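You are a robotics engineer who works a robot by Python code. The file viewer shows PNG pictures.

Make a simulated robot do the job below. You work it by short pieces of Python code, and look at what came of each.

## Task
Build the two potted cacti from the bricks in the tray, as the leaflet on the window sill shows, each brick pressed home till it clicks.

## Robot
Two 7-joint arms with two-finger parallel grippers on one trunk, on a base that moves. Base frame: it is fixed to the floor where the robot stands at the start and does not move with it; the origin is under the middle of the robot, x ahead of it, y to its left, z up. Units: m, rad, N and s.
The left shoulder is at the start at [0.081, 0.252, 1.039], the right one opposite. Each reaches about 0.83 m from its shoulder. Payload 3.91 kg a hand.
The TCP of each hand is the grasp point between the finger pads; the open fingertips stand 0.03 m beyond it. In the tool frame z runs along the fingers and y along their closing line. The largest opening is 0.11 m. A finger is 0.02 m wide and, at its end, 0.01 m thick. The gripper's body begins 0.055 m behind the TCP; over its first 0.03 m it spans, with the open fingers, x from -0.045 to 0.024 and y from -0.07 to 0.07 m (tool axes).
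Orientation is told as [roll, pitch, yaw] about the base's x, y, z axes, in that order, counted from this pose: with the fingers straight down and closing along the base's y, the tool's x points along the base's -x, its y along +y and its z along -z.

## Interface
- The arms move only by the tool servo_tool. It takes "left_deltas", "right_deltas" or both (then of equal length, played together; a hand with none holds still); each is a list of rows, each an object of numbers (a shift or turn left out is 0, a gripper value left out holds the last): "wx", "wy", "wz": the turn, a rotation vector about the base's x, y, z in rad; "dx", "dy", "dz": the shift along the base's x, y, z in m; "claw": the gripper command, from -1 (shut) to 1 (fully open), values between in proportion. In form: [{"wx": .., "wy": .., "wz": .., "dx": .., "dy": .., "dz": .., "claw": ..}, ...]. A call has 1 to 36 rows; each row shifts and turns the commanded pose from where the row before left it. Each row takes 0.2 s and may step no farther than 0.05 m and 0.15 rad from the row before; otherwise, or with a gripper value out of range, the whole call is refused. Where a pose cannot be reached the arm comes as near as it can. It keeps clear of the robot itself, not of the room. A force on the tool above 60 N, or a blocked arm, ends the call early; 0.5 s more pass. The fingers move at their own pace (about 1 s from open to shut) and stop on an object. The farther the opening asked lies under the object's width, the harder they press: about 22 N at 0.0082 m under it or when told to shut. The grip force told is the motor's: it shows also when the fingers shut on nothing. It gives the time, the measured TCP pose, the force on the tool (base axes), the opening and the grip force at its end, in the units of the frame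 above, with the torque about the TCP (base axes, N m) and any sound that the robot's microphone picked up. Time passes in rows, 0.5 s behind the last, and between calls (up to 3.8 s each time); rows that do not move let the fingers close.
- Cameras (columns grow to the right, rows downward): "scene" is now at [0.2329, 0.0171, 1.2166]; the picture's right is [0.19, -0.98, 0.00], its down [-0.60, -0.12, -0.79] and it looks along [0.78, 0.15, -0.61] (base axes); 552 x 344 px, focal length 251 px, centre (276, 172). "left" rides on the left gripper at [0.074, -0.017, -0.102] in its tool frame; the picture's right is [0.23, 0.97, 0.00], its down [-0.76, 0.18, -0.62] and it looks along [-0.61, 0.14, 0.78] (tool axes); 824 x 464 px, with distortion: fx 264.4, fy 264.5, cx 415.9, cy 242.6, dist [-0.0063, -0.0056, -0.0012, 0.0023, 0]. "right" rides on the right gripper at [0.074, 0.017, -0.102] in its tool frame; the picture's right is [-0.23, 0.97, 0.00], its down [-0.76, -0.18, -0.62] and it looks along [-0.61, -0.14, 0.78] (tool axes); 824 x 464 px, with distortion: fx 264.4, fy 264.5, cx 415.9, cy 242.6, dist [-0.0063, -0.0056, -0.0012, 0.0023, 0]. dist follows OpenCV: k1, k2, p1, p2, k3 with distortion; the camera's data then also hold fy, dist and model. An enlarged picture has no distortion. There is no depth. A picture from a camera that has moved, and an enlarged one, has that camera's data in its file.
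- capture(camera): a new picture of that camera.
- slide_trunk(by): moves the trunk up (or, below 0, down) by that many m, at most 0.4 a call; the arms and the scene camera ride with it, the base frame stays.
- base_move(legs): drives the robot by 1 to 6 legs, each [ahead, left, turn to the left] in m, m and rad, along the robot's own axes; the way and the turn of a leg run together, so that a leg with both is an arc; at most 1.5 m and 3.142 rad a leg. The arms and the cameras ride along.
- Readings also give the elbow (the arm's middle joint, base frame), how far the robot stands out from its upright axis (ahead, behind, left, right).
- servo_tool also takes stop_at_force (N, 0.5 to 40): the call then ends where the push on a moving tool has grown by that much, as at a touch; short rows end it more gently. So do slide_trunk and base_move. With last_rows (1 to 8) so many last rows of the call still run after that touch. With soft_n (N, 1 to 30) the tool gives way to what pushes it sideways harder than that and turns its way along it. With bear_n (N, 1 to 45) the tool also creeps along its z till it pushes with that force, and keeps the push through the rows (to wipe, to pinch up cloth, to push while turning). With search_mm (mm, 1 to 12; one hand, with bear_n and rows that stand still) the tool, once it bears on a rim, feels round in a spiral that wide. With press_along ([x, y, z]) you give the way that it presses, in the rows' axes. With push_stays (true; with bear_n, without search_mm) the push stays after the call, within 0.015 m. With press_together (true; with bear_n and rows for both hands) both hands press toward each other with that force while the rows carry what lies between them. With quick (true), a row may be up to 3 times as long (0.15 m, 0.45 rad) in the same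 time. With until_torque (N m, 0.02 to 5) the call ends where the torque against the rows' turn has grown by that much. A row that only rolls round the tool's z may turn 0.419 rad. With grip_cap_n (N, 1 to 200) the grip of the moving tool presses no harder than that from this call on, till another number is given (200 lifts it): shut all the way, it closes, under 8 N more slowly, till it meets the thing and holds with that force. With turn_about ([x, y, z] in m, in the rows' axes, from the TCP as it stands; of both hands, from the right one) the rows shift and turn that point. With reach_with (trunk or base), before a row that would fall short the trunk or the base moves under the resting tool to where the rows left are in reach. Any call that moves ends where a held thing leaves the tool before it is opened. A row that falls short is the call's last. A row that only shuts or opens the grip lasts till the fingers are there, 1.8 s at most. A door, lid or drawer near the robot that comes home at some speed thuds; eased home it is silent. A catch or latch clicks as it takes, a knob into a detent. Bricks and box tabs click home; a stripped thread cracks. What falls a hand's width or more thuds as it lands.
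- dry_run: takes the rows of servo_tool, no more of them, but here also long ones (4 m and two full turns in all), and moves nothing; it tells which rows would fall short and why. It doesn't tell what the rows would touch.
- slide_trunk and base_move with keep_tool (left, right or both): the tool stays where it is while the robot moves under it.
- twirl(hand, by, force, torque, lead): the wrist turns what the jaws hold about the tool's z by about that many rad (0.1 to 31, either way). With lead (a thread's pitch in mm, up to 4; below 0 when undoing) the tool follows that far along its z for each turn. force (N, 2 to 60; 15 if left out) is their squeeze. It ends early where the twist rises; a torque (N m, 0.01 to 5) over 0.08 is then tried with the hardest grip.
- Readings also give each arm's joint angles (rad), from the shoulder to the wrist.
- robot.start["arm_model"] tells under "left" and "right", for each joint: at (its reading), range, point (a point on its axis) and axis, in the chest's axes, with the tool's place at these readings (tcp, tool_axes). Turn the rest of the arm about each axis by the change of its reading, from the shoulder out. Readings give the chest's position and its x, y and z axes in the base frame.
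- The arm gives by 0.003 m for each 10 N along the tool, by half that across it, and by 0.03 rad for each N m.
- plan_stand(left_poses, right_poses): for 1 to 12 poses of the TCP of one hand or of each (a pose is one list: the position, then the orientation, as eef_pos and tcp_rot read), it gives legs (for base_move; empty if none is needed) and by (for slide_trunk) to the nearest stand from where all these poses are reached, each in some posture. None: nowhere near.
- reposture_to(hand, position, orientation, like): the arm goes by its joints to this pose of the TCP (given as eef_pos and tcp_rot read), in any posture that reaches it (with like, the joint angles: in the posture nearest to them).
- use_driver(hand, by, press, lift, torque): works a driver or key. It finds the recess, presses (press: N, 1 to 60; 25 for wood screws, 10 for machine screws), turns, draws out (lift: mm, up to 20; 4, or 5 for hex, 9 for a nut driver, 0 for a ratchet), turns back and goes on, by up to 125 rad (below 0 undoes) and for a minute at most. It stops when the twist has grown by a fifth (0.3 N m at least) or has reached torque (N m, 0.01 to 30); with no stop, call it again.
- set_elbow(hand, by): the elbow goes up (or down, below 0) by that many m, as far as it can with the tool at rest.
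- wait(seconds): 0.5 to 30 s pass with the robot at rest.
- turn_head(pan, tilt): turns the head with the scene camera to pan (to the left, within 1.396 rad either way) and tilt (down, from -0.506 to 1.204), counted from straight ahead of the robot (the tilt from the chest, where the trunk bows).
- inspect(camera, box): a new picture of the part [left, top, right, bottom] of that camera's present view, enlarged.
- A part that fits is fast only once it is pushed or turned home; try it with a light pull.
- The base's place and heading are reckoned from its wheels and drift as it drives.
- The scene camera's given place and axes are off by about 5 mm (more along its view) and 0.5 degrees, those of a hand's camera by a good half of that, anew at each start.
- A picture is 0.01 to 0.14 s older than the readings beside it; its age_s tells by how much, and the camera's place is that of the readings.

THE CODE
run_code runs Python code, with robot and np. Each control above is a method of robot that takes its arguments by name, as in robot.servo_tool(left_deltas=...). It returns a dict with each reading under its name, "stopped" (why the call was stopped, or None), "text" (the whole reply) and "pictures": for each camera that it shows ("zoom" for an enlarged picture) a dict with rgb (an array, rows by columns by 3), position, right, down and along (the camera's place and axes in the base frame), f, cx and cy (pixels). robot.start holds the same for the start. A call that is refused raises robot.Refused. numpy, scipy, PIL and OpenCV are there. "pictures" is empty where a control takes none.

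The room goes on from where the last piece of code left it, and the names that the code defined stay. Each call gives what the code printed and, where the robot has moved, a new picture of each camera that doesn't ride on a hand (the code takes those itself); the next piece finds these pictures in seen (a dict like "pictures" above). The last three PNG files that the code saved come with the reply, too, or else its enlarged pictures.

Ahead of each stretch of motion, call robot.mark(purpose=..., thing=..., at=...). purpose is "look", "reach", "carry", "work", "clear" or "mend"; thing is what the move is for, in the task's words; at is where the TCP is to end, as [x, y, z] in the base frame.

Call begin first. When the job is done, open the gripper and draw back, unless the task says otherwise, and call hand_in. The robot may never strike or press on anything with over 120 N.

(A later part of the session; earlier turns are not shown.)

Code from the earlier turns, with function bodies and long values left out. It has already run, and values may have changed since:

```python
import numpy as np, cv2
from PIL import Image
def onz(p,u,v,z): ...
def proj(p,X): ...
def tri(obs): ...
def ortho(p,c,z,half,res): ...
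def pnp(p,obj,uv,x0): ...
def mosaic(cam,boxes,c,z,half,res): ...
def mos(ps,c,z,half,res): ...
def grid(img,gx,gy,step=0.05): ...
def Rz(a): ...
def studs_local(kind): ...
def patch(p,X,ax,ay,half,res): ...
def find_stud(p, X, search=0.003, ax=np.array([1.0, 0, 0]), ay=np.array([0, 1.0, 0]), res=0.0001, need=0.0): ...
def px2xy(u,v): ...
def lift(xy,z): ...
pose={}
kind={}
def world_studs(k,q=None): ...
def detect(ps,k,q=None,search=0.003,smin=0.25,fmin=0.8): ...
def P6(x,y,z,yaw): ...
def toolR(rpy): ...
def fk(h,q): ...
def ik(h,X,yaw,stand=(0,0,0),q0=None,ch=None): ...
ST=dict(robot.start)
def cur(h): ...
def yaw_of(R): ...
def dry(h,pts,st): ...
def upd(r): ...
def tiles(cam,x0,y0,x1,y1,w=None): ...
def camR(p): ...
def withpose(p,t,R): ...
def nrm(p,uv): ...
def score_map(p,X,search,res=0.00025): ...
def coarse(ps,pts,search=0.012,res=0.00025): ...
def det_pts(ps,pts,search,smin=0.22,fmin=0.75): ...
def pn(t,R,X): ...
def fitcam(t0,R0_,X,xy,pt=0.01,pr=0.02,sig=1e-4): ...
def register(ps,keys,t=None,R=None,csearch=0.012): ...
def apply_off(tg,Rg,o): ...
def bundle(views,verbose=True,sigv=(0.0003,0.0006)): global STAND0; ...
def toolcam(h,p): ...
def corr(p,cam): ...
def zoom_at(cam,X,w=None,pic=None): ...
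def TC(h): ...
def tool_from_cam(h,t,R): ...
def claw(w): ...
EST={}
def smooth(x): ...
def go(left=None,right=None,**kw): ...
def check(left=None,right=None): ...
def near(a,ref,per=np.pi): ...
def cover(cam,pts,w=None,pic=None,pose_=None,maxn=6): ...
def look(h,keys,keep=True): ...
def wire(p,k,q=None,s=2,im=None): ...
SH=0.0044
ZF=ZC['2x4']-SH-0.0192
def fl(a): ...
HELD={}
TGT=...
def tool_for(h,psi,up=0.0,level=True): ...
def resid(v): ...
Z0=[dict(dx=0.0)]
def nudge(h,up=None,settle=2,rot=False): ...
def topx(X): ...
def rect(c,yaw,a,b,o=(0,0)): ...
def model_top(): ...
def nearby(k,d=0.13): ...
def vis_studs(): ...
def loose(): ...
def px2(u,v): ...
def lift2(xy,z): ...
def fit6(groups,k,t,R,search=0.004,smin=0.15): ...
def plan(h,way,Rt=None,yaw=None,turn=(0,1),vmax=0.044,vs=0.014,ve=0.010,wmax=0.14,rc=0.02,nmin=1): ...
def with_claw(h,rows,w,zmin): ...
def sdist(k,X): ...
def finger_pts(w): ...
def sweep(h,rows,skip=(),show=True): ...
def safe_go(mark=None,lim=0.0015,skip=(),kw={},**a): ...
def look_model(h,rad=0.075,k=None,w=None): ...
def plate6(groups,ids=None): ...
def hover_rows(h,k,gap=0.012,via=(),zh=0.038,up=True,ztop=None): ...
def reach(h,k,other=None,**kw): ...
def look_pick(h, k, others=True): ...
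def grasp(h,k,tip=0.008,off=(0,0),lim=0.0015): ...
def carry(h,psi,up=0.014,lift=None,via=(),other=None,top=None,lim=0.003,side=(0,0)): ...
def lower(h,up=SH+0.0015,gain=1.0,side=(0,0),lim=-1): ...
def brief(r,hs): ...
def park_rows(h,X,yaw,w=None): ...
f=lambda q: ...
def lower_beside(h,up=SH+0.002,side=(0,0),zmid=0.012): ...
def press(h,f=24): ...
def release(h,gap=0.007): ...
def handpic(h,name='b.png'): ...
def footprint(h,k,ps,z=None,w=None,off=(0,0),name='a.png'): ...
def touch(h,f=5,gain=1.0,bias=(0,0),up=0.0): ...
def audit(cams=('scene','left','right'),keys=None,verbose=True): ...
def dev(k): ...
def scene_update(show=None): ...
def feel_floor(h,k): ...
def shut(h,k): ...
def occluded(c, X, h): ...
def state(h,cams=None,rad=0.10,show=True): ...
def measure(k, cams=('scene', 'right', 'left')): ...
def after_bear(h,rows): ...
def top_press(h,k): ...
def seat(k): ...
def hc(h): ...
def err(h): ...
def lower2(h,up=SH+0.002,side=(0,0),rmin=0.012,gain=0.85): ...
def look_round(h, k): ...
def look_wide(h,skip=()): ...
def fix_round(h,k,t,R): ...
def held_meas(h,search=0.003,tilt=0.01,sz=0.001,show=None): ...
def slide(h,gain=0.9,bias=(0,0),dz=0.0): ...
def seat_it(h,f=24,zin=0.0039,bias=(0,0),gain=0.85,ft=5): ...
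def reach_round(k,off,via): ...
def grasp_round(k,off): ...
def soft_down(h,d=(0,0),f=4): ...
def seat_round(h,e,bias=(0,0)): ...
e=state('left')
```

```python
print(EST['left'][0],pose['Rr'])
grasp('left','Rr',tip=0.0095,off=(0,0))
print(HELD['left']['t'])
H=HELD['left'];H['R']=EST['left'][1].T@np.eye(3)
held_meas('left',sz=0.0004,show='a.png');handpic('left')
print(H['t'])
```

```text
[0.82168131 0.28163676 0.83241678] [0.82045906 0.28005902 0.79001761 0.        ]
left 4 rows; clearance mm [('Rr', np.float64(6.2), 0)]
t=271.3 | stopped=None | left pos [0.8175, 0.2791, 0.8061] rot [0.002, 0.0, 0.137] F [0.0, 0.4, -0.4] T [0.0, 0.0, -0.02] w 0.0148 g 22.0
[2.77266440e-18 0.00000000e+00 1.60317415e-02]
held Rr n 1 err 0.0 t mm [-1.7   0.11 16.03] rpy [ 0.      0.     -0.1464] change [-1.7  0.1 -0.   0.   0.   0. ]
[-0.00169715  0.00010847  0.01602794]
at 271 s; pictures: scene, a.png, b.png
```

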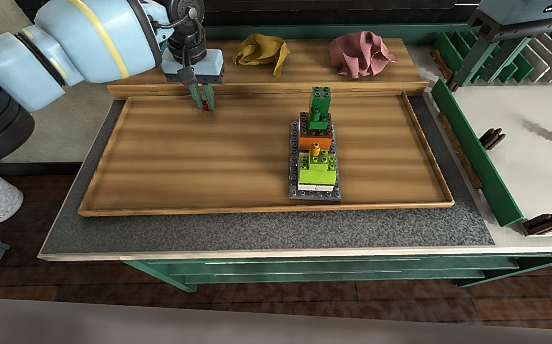

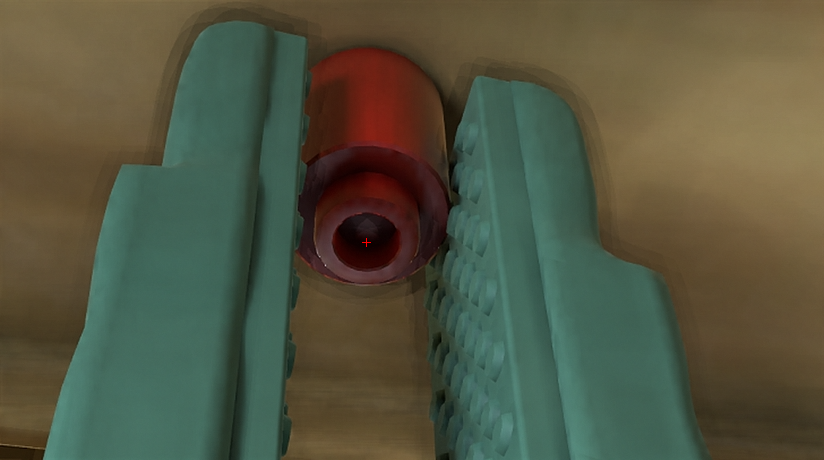

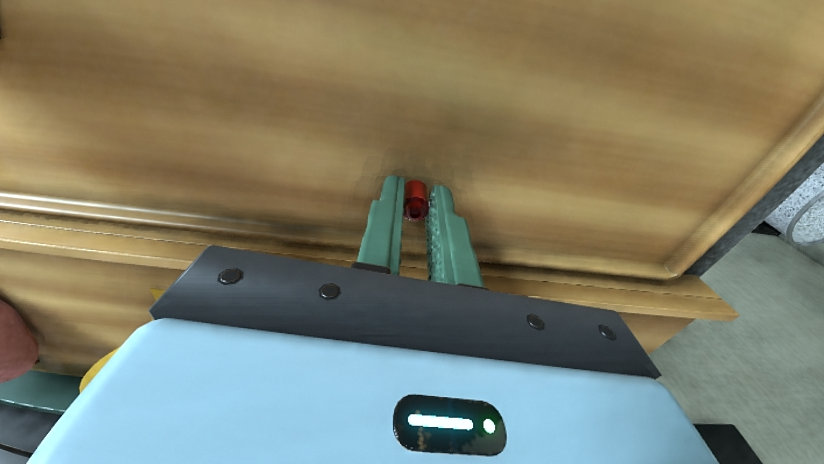

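```python
TH=near(pose['base'][3],0)
carry('left',TH,up=0.013,top=seat('Gb')[2],lift=ZF+0.12,via=[np.array([0.78,0.13,seat('Gb')[2]+0.042+0.02])],lim=0.004)
e=state('left',cams=['left','scene','right']);print(e)
```

```text
left 13 rows; clearance mm [('Gb', np.float64(8.6), 11), ('Ga', np.float64(27.8), 11), ('Rg1', np.float64(27.8), 11), ('Rg2', np.float64(32.1), 11)]
t=274.1 | stopped=None | left pos [0.7595, 0.0225, 0.9458] rot [0.002, 0.0, 0.137] F [0.2, 0.2, 0.5] T [0.0, 0.01, 0.01] w 0.0148 g 22.2
held Rr n 1 err 0.0 t mm [-1.74  0.16 16.03] rpy [ 0.      0.     -0.1464] change [-0.  0. -0.  0.  0.  0.]
views [('left', 31, 0), ('scene', 28, 1), ('right', 34, 0)] med 0.043 dt [-0.12  0.04  0.19] minus expected [-1.11  1.08  0.76] rot vs given [-0.4 -0.5 -0.9]
brick vs seat (u,v,z) mm [ 3.58  2.34 12.34] tilt [ 0.0019 -0.0018] yaw err 0
[0.0035778  0.00234343 0.01233589]
at 274 s; pictures: scene, a.png
```

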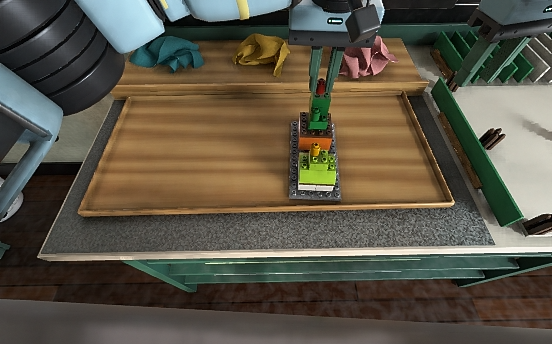

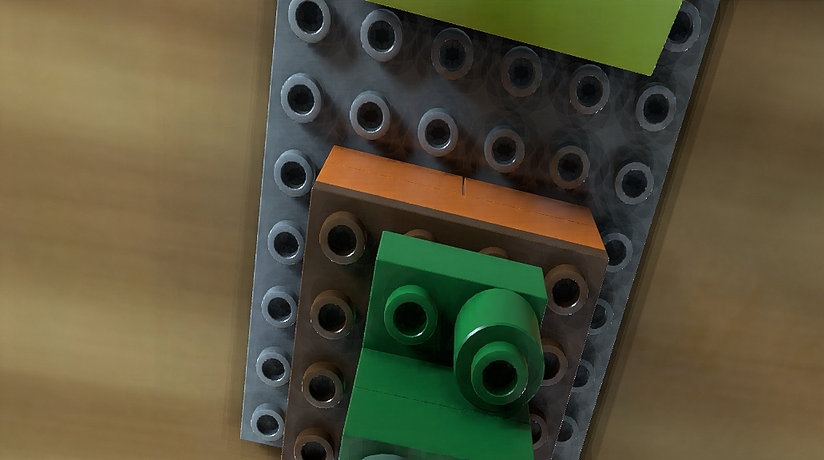

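```python
lower2('left',up=SH+0.0018)
e=state('left',cams=['left','scene','right']);print(e)
z=zoom_at('right',seat('Rr')[:3]+[0,0,-0.015],w=110);Image.fromarray(z['rgb']).save('b.png')
```

```text
t=275.1 | stopped=None | left pos [0.7643, 0.0273, 0.9411] rot [0.002, 0.0, 0.137] F [0.3, -0.3, -0.4] T [-0.02, 0.02, 0.0] w 0.0148 g 22.1
held Rr n 1 err 0.0 t mm [-1.86  0.18 16.21] rpy [ 0.      0.     -0.1464] change [-0. -0.  0.  0.  0.  0.]
views [('left', 29, 0), ('scene', 27, 1), ('right', 33, 0)] med 0.042 dt [ 0.03 -0.01 -0.04] minus expected [1.23 1.67 1.22] rot vs given [-1.4 -2.1 -2.5]
brick vs seat (u,v,z) mm [-1.17 -1.25  7.46] tilt [ 0.0017 -0.0029] yaw err 0
[-0.00117172 -0.00125066  0.00746023]
at 275 s; pictures: scene, a.png, b.png
```

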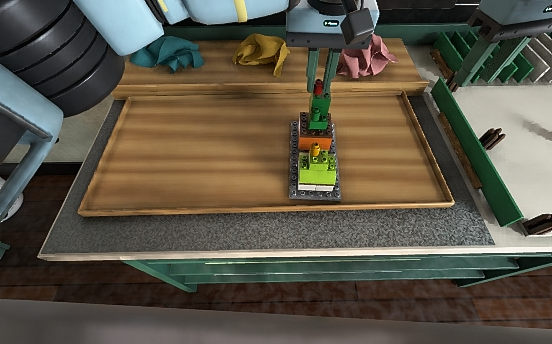

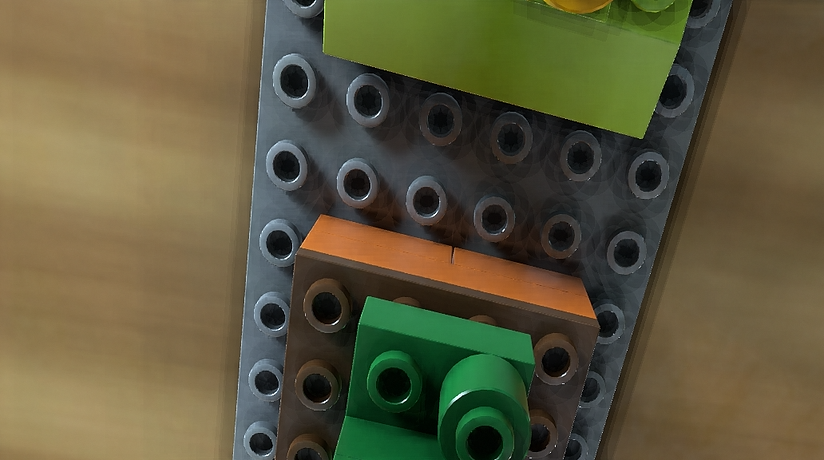

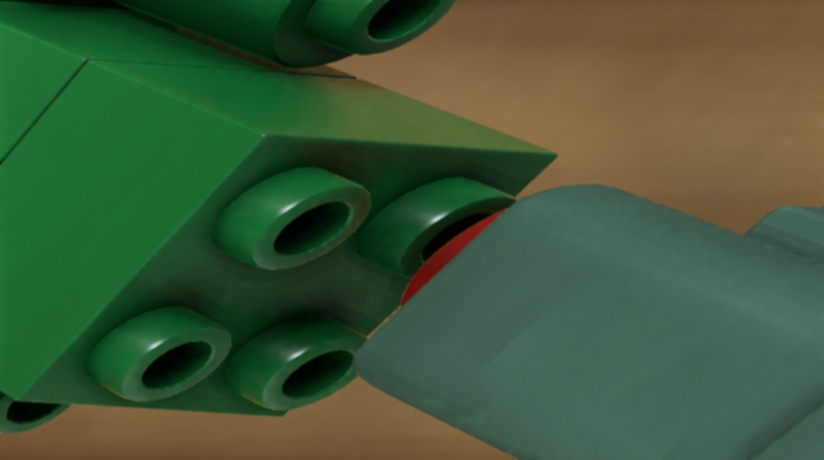

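```python
ok=seat_round('left',e);print(ok)
```

```text
t=276.8 | stopped=stopped in row 6 (left hand): the force on the tool changed by as much as was asked; the commanded pose now li | left pos [0.7626, 0.0271, 0.9382] rot [0.002, 0.0, 0.137] F [0.2, -0.4, 0.1] T [0.01, 0.02, -0.04] w 0.0148 g 22.3
held Rr n 1 err 0.0 t mm [-1.84  0.17 16.18] rpy [ 0.      0.     -0.1464] change [-0.  0. -0.  0.  0.  0.]
views [('left', 30, 0), ('scene', 25, 1)] med 0.034 dt [-0.11  0.03  0.19] minus expected [-0.08 -0.6   0.3 ] rot vs given [-2.4 -0.5  1.3]
brick vs seat (u,v,z) mm [-1.03  0.05  4.13] tilt [ 0.002  -0.0018] yaw err 0
brick vs seat (u,v,z) mm [-1.03  0.05  4.13] tilt [ 0.002  -0.0018] yaw err 0
t=277.3 | stopped=None | left pos [0.7614, 0.0276, 0.9389] rot [0.002, 0.0, 0.137] F [-0.2, 0.2, -0.1] T [0.0, 0.0, 0.02] w 0.0148 g 21.9
held Rr n 1 err 0.0 t mm [-1.96  0.2  16.37] rpy [ 0.      0.     -0.1464] change [-0.  0. -0.  0.  0.  0.]
views [('left', 30, 0), ('scene', 27, 1)] med 0.035 dt [ 0.03 -0.01 -0.06] minus expected [-0.68  0.5   0.04] rot vs given [-1.3 -0.2  0.7]
brick vs seat (u,v,z) mm [ 0.47 -0.57  4.23] tilt [ 0.0013 -0.0025] yaw err 0
brick vs seat (u,v,z) mm [ 0.47 -0.57  4.23] tilt [ 0.0013 -0.0025] yaw err 0
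t=277.8 | stopped=None | left pos [0.7636, 0.0272, 0.9372] rot [0.002, 0.0, 0.137] F [-0.1, 0.6, 0.1] T [0.01, 0.0, -0.01] w 0.0148 g 21.8
held Rr n 1 err 0.0 t mm [-1.92  0.19 16.31] rpy [ 0.      0.     -0.1464] change [-0. -0. -0.  0.  0.  0.]
views [('left', 30, 0), ('scene', 27, 1)] med 0.037 dt [-0.15  0.03  0.26] minus expected [-0.02  0.11 -0.05] rot vs given [-0.8 -3.8 -1.3]
brick vs seat (u,v,z) mm [-0.07 -0.23  3.92] tilt [ 0.0015 -0.0014] yaw err 0
t=279.2 | stopped=stopped in row 4 (left hand): the force on the tool changed by as much as was asked; the commanded pose now li | left pos [0.7636, 0.0257, 0.9366] rot [0.002, 0.0, 0.137] F [0.2, 0.0, -0.1] T [0.03, 0.01, -0.02] w 0.0148 g 22.2
held Rr n 1 err 0.0 t mm [-2.08  0.23 16.56] rpy [ 0.      0.     -0.1464] change [-0.  0. -0.  0.  0.  0.]
views [('left', 30, 0), ('scene', 25, 1)] med 0.037 dt [ 0.11 -0.03 -0.18] minus expected [-1.69  0.83  0.27] rot vs given [ 0.  -0.9  4.6]
brick vs seat (u,v,z) mm [-0.44 -0.09  2.48] tilt [ 0.0023 -0.0018] yaw err 0
t=280.5 | stopped=None | left pos [0.7627, 0.0259, 0.9334] rot [0.002, -0.002, 0.137] F [1.0, 1.7, 8.5] T [0.05, 0.01, 0.02] w 0.0148 g 21.2 | heard: click
held Rr n 1 err 0.0 t mm [-1.97  0.2  16.39] rpy [ 0.      0.     -0.1464] change [-0.  0. -0.  0.  0.  0.]
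views [('left', 30, 0), ('scene', 25, 1)] med 0.047 dt [-0.08  0.02  0.13] minus expected [-0.91  0.68  0.98] rot vs given [ 0.6 -2.4  4.7]
brick vs seat (u,v,z) mm [-0.43 -0.15 -0.13] tilt [ 0.0016 -0.0035] yaw err 0
CLICK
True
at 281 s; pictures: scene, a.png
```

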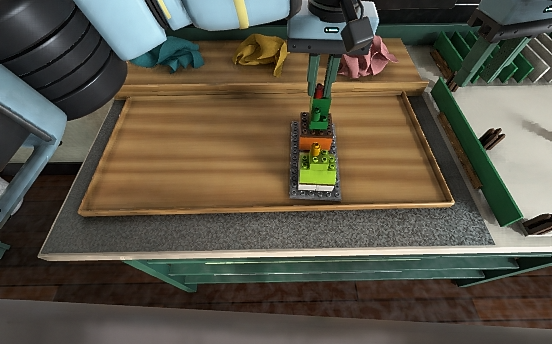

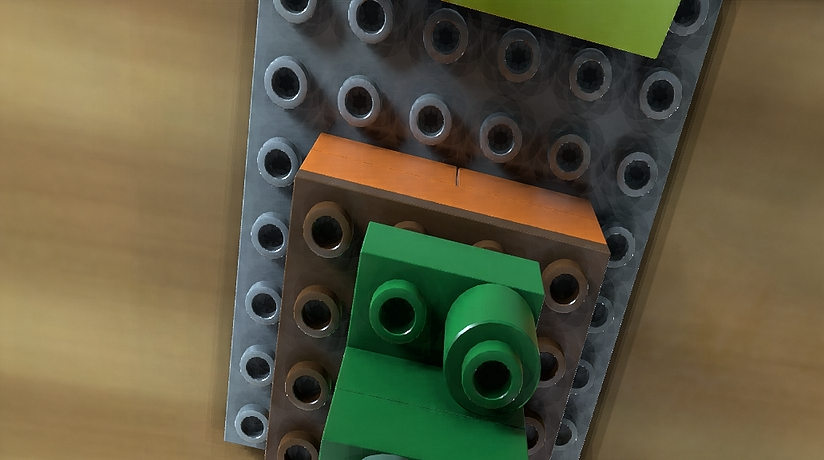

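```python
release('left')
for k in ['Rg1','Rg2','Ry','Rr','Gb','G8','Li']:
    try: measure(k)
    except Exception as ex: print(k,'fail',repr(ex))
handpic('right')
z=zoom_at('right',seat('Ga')[:3]+[0,0,-0.015],w=200);Image.fromarray(z['rgb']).save('c.png')
```

```text
t=281.2 | stopped=None | left pos [0.7632, 0.0256, 0.9323] rot [0.002, -0.002, 0.135] F [-0.4, 0.0, -0.4] T [0.03, 0.01, -0.01] w 0.0225 g 0.1
scene 29 0.05; right 32 0.09; left 29 0.15; Rg1 vs seat mm [ 0.18 -0.08  0.03] turn mrad (u,v,z) [0. 0. 0.] 3 0.041
scene 18 0.06; right 27 0.09; left 25 0.11; Rg2 vs seat mm [-0.12 -0.04  0.05] turn mrad (u,v,z) [0. 0. 0.] 2 0.063
scene 32 0.06; right 28 0.11; left 27 0.14; Ry vs seat mm [-0.02  0.17 -0.06] turn mrad (u,v,z) [0. 0. 0.] 2 0.052
scene 27 0.04; right 33 0.11; left 29 0.13; Rr vs seat mm [-0.18 -0.16  0.1 ] turn mrad (u,v,z) [0. 0. 0.] 2 0.038
scene 27 0.05; right 31 0.13; left 30 0.15; Gb vs seat mm [-1.54  0.64  2.87] turn mrad (u,v,z) [  -3.5 -246.8   48.7] 3 0.02
scene 26 0.05; right 30 0.12; left 29 0.14; G8 vs seat mm [ 0.07  0.31 -0.63] turn mrad (u,v,z) [110.6   6.7 -10.1] 5 0.043
scene 29 0.06; right 26 0.11; left 26 0.14; Li vs seat mm [-0.03 -0.    0.04] turn mrad (u,v,z) [-0.2 -1.8  0.6] 7 0.024
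at 281 s; pictures: scene, b.png, c.png
```

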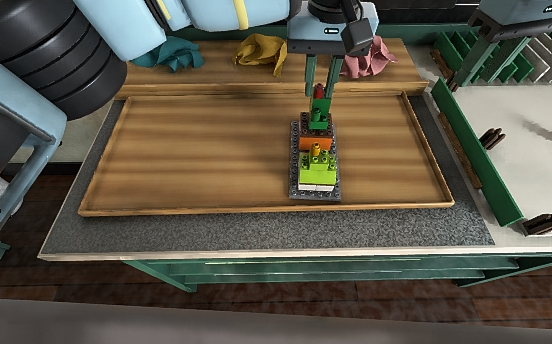

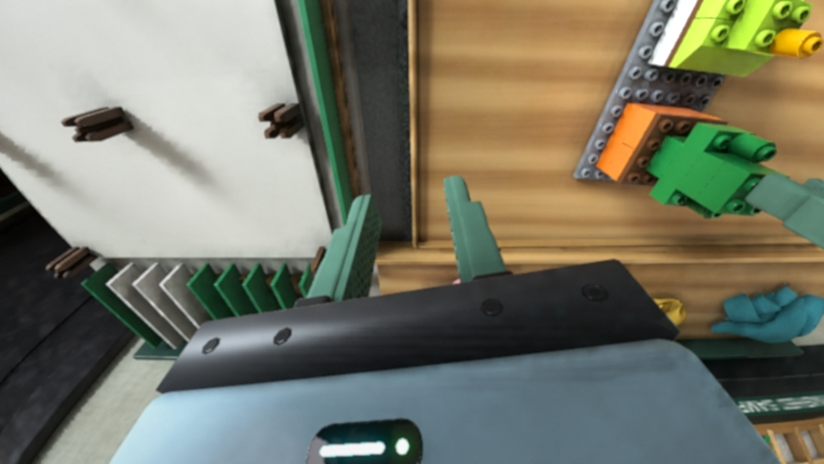

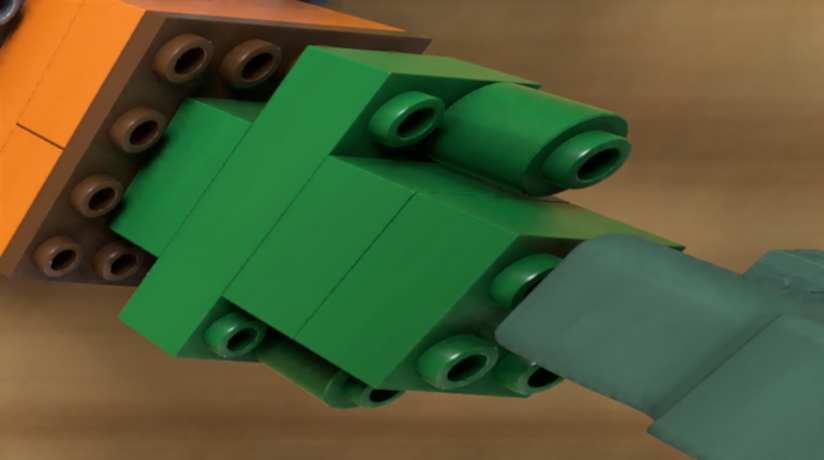

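```python
X=np.array([0.74,0.23,1.00])
rows=park_rows('left',X,TH,0.06)+Z0
print(len(rows),[ {k:round(v,4) for k,v in r.items()} for r in rows])
safe_go(mark=('clear','the two potted cacti',X),left=rows)
scene_update()
z=zoom_at('scene',seat('S1')[:3]*0.5+seat('Ga')[:3]*0.5,w=170);Image.fromarray(z['rgb']).save('a.png')
handpic('left')
z=zoom_at('right',seat('Ga')[:3]+[0,0,-0.01],w=230);Image.fromarray(z['rgb']).save('c.png')
```

```text
10 [{'dx': 0.0, 'dy': 0.0, 'dz': 0.0165, 'wx': -0.0, 'wy': 0.0, 'wz': 0.0}, {'dx': -0.0008, 'dy': 0.0077, 'dz': 0.0208, 'wx': -0.0, 'wy': 0.0001, 'wz': 0.0001}, {'dx': -0.003, 'dy': 0.0282, 'dz': 0.0096, 'wx': -0.0002, 'wy': 0.0004, 'wz': 0.0006}, {'dx': -0.0039, 'dy': 0.0368, 'dz': 0.0045, 'wx': -0.0004, 'wy': 0.0007, 'wz': 0.001}, {'dx': -0.0042, 'dy': 0.0393, 'dz': 0.0046, 'wx': -0.0004, 'wy': 0.0008, 'wz': 0.0011, 'claw': 0.0909}, {'dx': -0.0035, 'dy': 0.0331, 'dz': 0.0039, 'wx': -0.0004, 'wy': 0.0007, 'wz': 0.0009}, {'dx': -0.0028, 'dy': 0.0263, 'dz': 0.0031, 'wx': -0.0003, 'wy': 0.0005, 'wz': 0.0006}, {'dx': -0.0021, 'dy': 0.0194, 'dz': 0.0023, 'wx': -0.0002, 'wy': 0.0003, 'wz': 0.0004}, {'dx': -0.0013, 'dy': 0.0126, 'dz': 0.0015, 'wx': -0.0001, 'wy': 0.0001, 'wz': 0.0002}, {'dx': 0.0}]
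left 10 rows; clearance mm [('Rr', np.float64(3.3), 0), ('Gb', np.float64(8.4), 0), ('Ga', np.float64(27.6), 0), ('Rg1', np.float64(27.9), 0)]
t=283.5 | stopped=None | left pos [0.7403, 0.2291, 1.0005] rot [-0.001, 0.0, 0.146] F [-0.9, 0.8, 0.4] T [-0.01, -0.04, 0.02] w 0.0594 g 0.0
plate moved mm/mrad [ 0.3  -0.64  0.   -5.25] dz 0.64 n 41 {'S1': (2, [-0.09, -0.03]), 'S2': (2, [-0.04, -0.02]), 'B1': (6, [0.04, -0.02]), 'Li': (3, [-0.01, 0.01]), 'G8': (1, [0.21, 0.05]), 'Ry': (1, [0.02, -0.01]), 'Rg1': (1, [0.11, 0.0]), 'Gb': (2, [-0.02, -0.04]), 'Rr': (1, [-0.08, -0.05])}
at 283 s; pictures: scene, a.png, b.png, c.png
```

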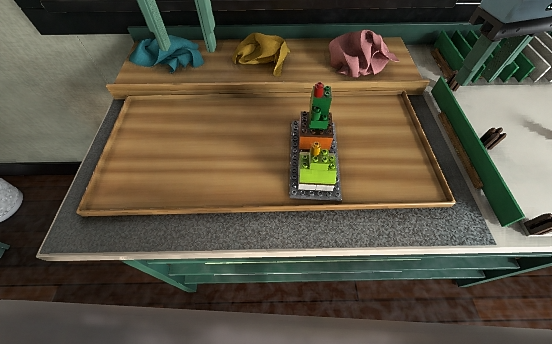

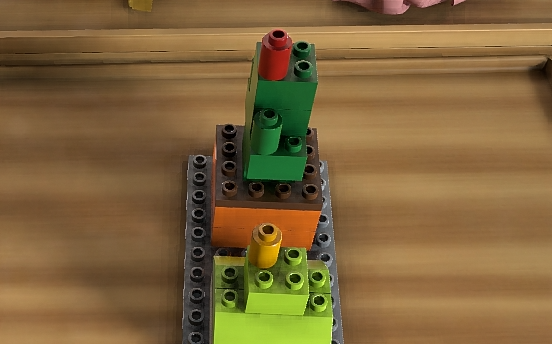

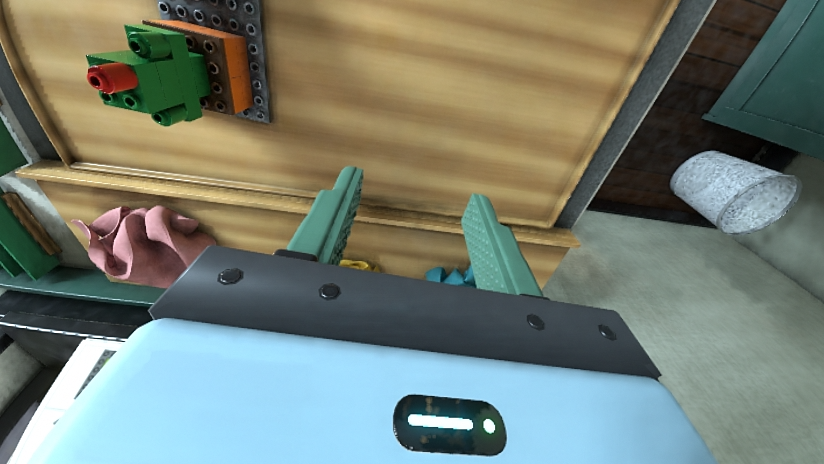

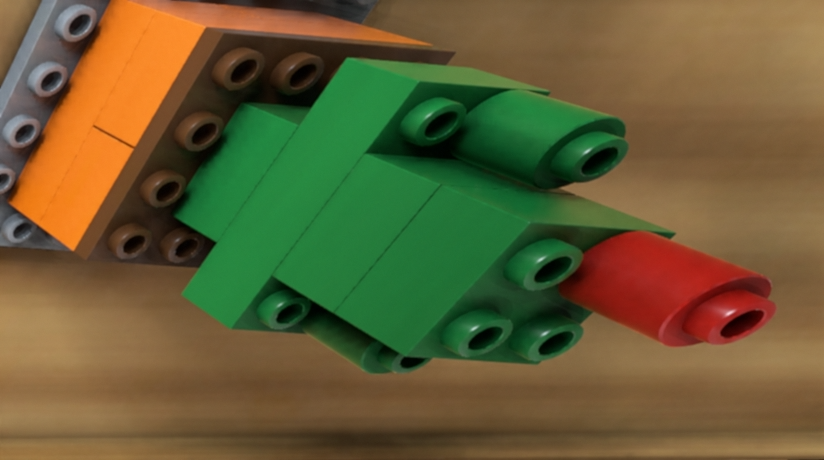

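```python
import os,glob
print(os.getcwd(),sorted(glob.glob('*.png'),key=os.path.getmtime))
for k in TGT: print(k,kind[k],TGT[k])
for k in ['Gb','Rr','Rg1','Rg2','Ry','S1','S2','B1']:
    try: measure(k)
    except Exception as ex: print(k,'fail',repr(ex))
z=zoom_at('left',seat('G8')[:3]+[0,0,-0.005],w=240);Image.fromarray(z['rgb']).save('a.png')
z=zoom_at('scene',seat('B1')[:3]+[0,0,-0.005],w=100);Image.fromarray(z['rgb']).save('b.png')
z=zoom_at('right',seat('B1')[:3]+[0,0,-0.005],w=240);Image.fromarray(z['rgb']).save('c.png')
```

```text
/workdir/runs/start0 ['leaf.png', 'trayL.png', 'trayR.png', 'left.png', 'right.png', 'a.png', 'b.png', 'c.png']
W2 2x4 (8.5, 3.5, 0, 0)
W1 2x4 (8.5, 1.5, 0, 0)
O4 2x4 (2.5, 3.5, 0, 0)
O2 2x4 (2.5, 1.5, 0, 0)
O1 2x4 (1.5, 2.5, 0.0192, 1)
O3 2x4 (3.5, 2.5, 0.0192, 1)
B2 4x4 (8.5, 2.5, 0.0192, 0)
B1 4x4 (2.5, 2.5, 0.0384, 0)
S1 slope (7.5, 2.5, 0.025599999999999998, -1)
S2 slope (9.5, 2.5, 0.025599999999999998, 1)
Gc 2x2 (2.5, 2.5, 0.0448, 0)
Li 2x2 (8.5, 2.5, 0.0448, 0)
G8 2x4 (2.5, 2.5, 0.064, 0)
Ry 1x1 (8, 2, 0.064, 0)
Ga 2x2 (2.5, 2.5, 0.0832, 0)
Rg1 1x1 (4, 2, 0.0832, 0)
Rg2 1x1 (1, 2, 0.0832, 0)
Gb 2x2 (2.5, 2.5, 0.10239999999999999, 0)
Rr 1x1 (3, 2, 0.1216, 0)
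scene 27 0.05; right 34 0.12; left 23 0.14; Gb vs seat mm [-0.1  -0.06  0.03] turn mrad (u,v,z) [-1.4 -0.9 -1.7] 8 0.033
scene 29 0.05; right 37 0.12; left 24 0.13; Rr vs seat mm [-0.03  0.01  0.07] turn mrad (u,v,z) [0. 0. 0.] 3 0.075
scene 31 0.06; right 37 0.12; left 24 0.12; Rg1 vs seat mm [0.22 0.07 0.11] turn mrad (u,v,z) [0. 0. 0.] 3 0.048
scene 20 0.04; right 30 0.1; left 24 0.1; Rg2 vs seat mm [ 0.34 -0.83  0.96] turn mrad (u,v,z) [0. 0. 0.] 2 0.074
scene 34 0.06; right 32 0.14; left 20 0.15; Ry vs seat mm [-0.09 -0.01 -0.03] turn mrad (u,v,z) [0. 0. 0.] 2 0.017
scene 34 0.05; right 34 0.14; left 22 0.15; S1 vs seat mm [-0.33  0.1  -0.3 ] turn mrad (u,v,z) [ 13.6   4.2 -11.5] 3 0.001
scene 29 0.06; right 27 0.12; left 15 0.17; S2 vs seat mm [-0.24 -0.05 -0.28] turn mrad (u,v,z) [10.5 -4.1 -9.4] 3 0.003
scene 23 0.06; right 33 0.11; left 21 0.12; B1 vs seat mm [ 0.08 -0.07 -0.  ] turn mrad (u,v,z) [-2.5 -1.   2. ] 21 0.073
at 283 s; pictures: a.png, b.png, c.png
```

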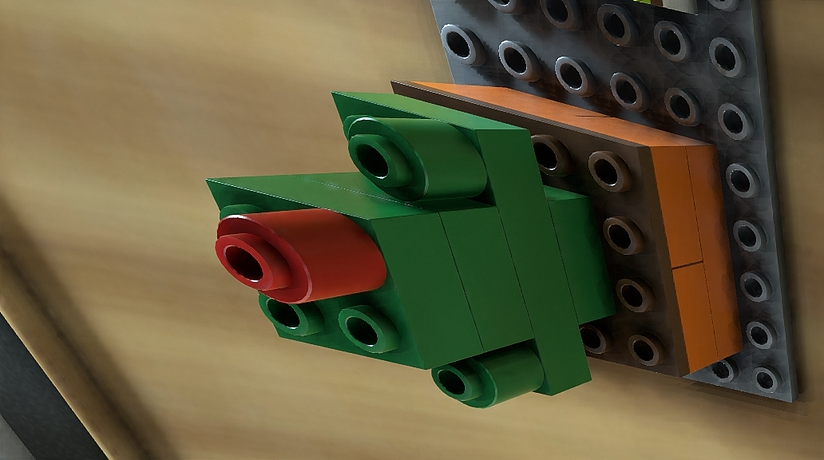

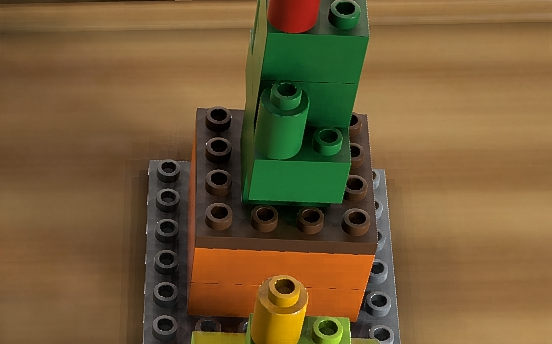

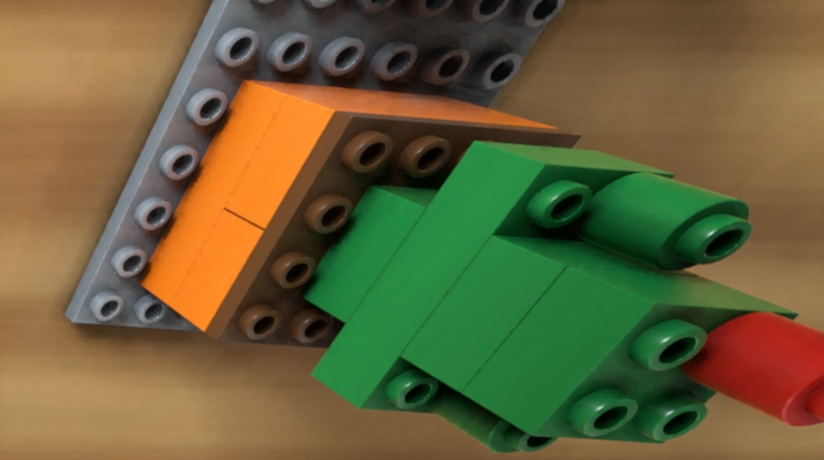

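```python
t,R,G=measure('Rg2',cams=('left',))
q=G[0][0];tt,RR=q['position'],camR(q)
z=withpose(zoom_at('left',seat('Rg2')[:3]+[0,0,-0.012],w=80),tt,RR)
im=Image.fromarray(z['rgb']).convert('RGB')
from PIL import ImageDraw
d=ImageDraw.Draw(im);s=seat('Rg2')[:3]
def pj(X):
    v=X-np.array(z['position']);a=v@np.array(z['along'])
    return (z['cx']+z['f']*(v@np.array(z['right']))/a,z['cy']+z['f']*(v@np.array(z['down']))/a)
for r_,dz in((0.0047,0),(0.0078,-SH),(0.0078,-SH-0.0192)):
    for a in np.linspace(0,2*np.pi,36):
        x,y=pj(s+[r_*np.cos(a),r_*np.sin(a),dz]);d.ellipse([x-1,y-1,x+1,y+1],fill=(255,0,255))
im.save('a.png')
print(find_stud(z,s,0.003), s)
```

```text
left 24 0.11; Rg2 vs seat mm [ 0.2  -0.5   0.49] turn mrad (u,v,z) [0. 0. 0.] 1 0.0
(array([0.79553149, 0.03064083, 0.87961018]), array([327.11301531, 289.86031697]), 0.8758736252784729, 1.0) [0.79549078 0.03053578 0.87961018]
at 283 s; pictures: a.png
```

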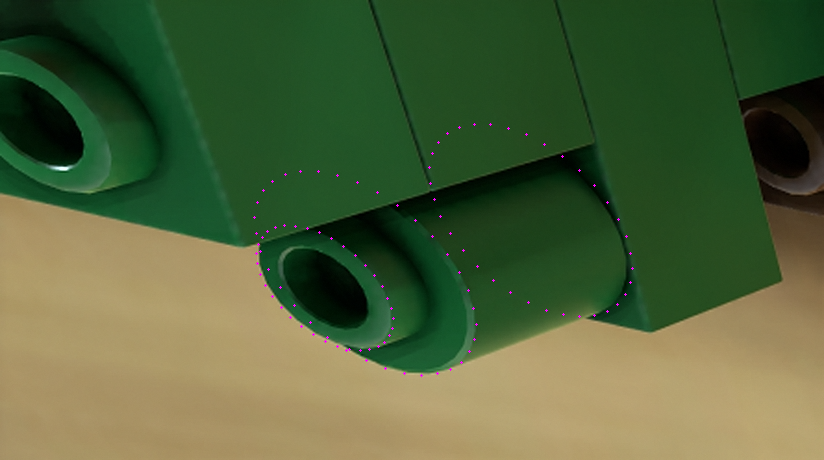

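View /workdir/runs/start0/leaf.png

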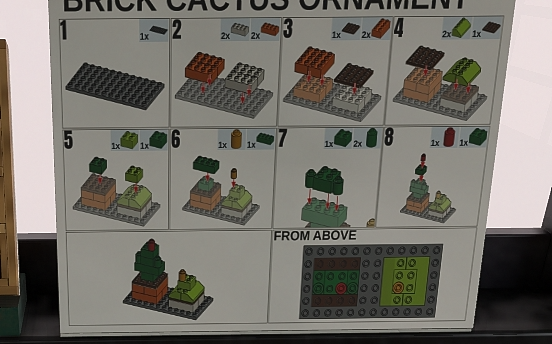

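Request:
hand_in()

```text
Handed in.
```

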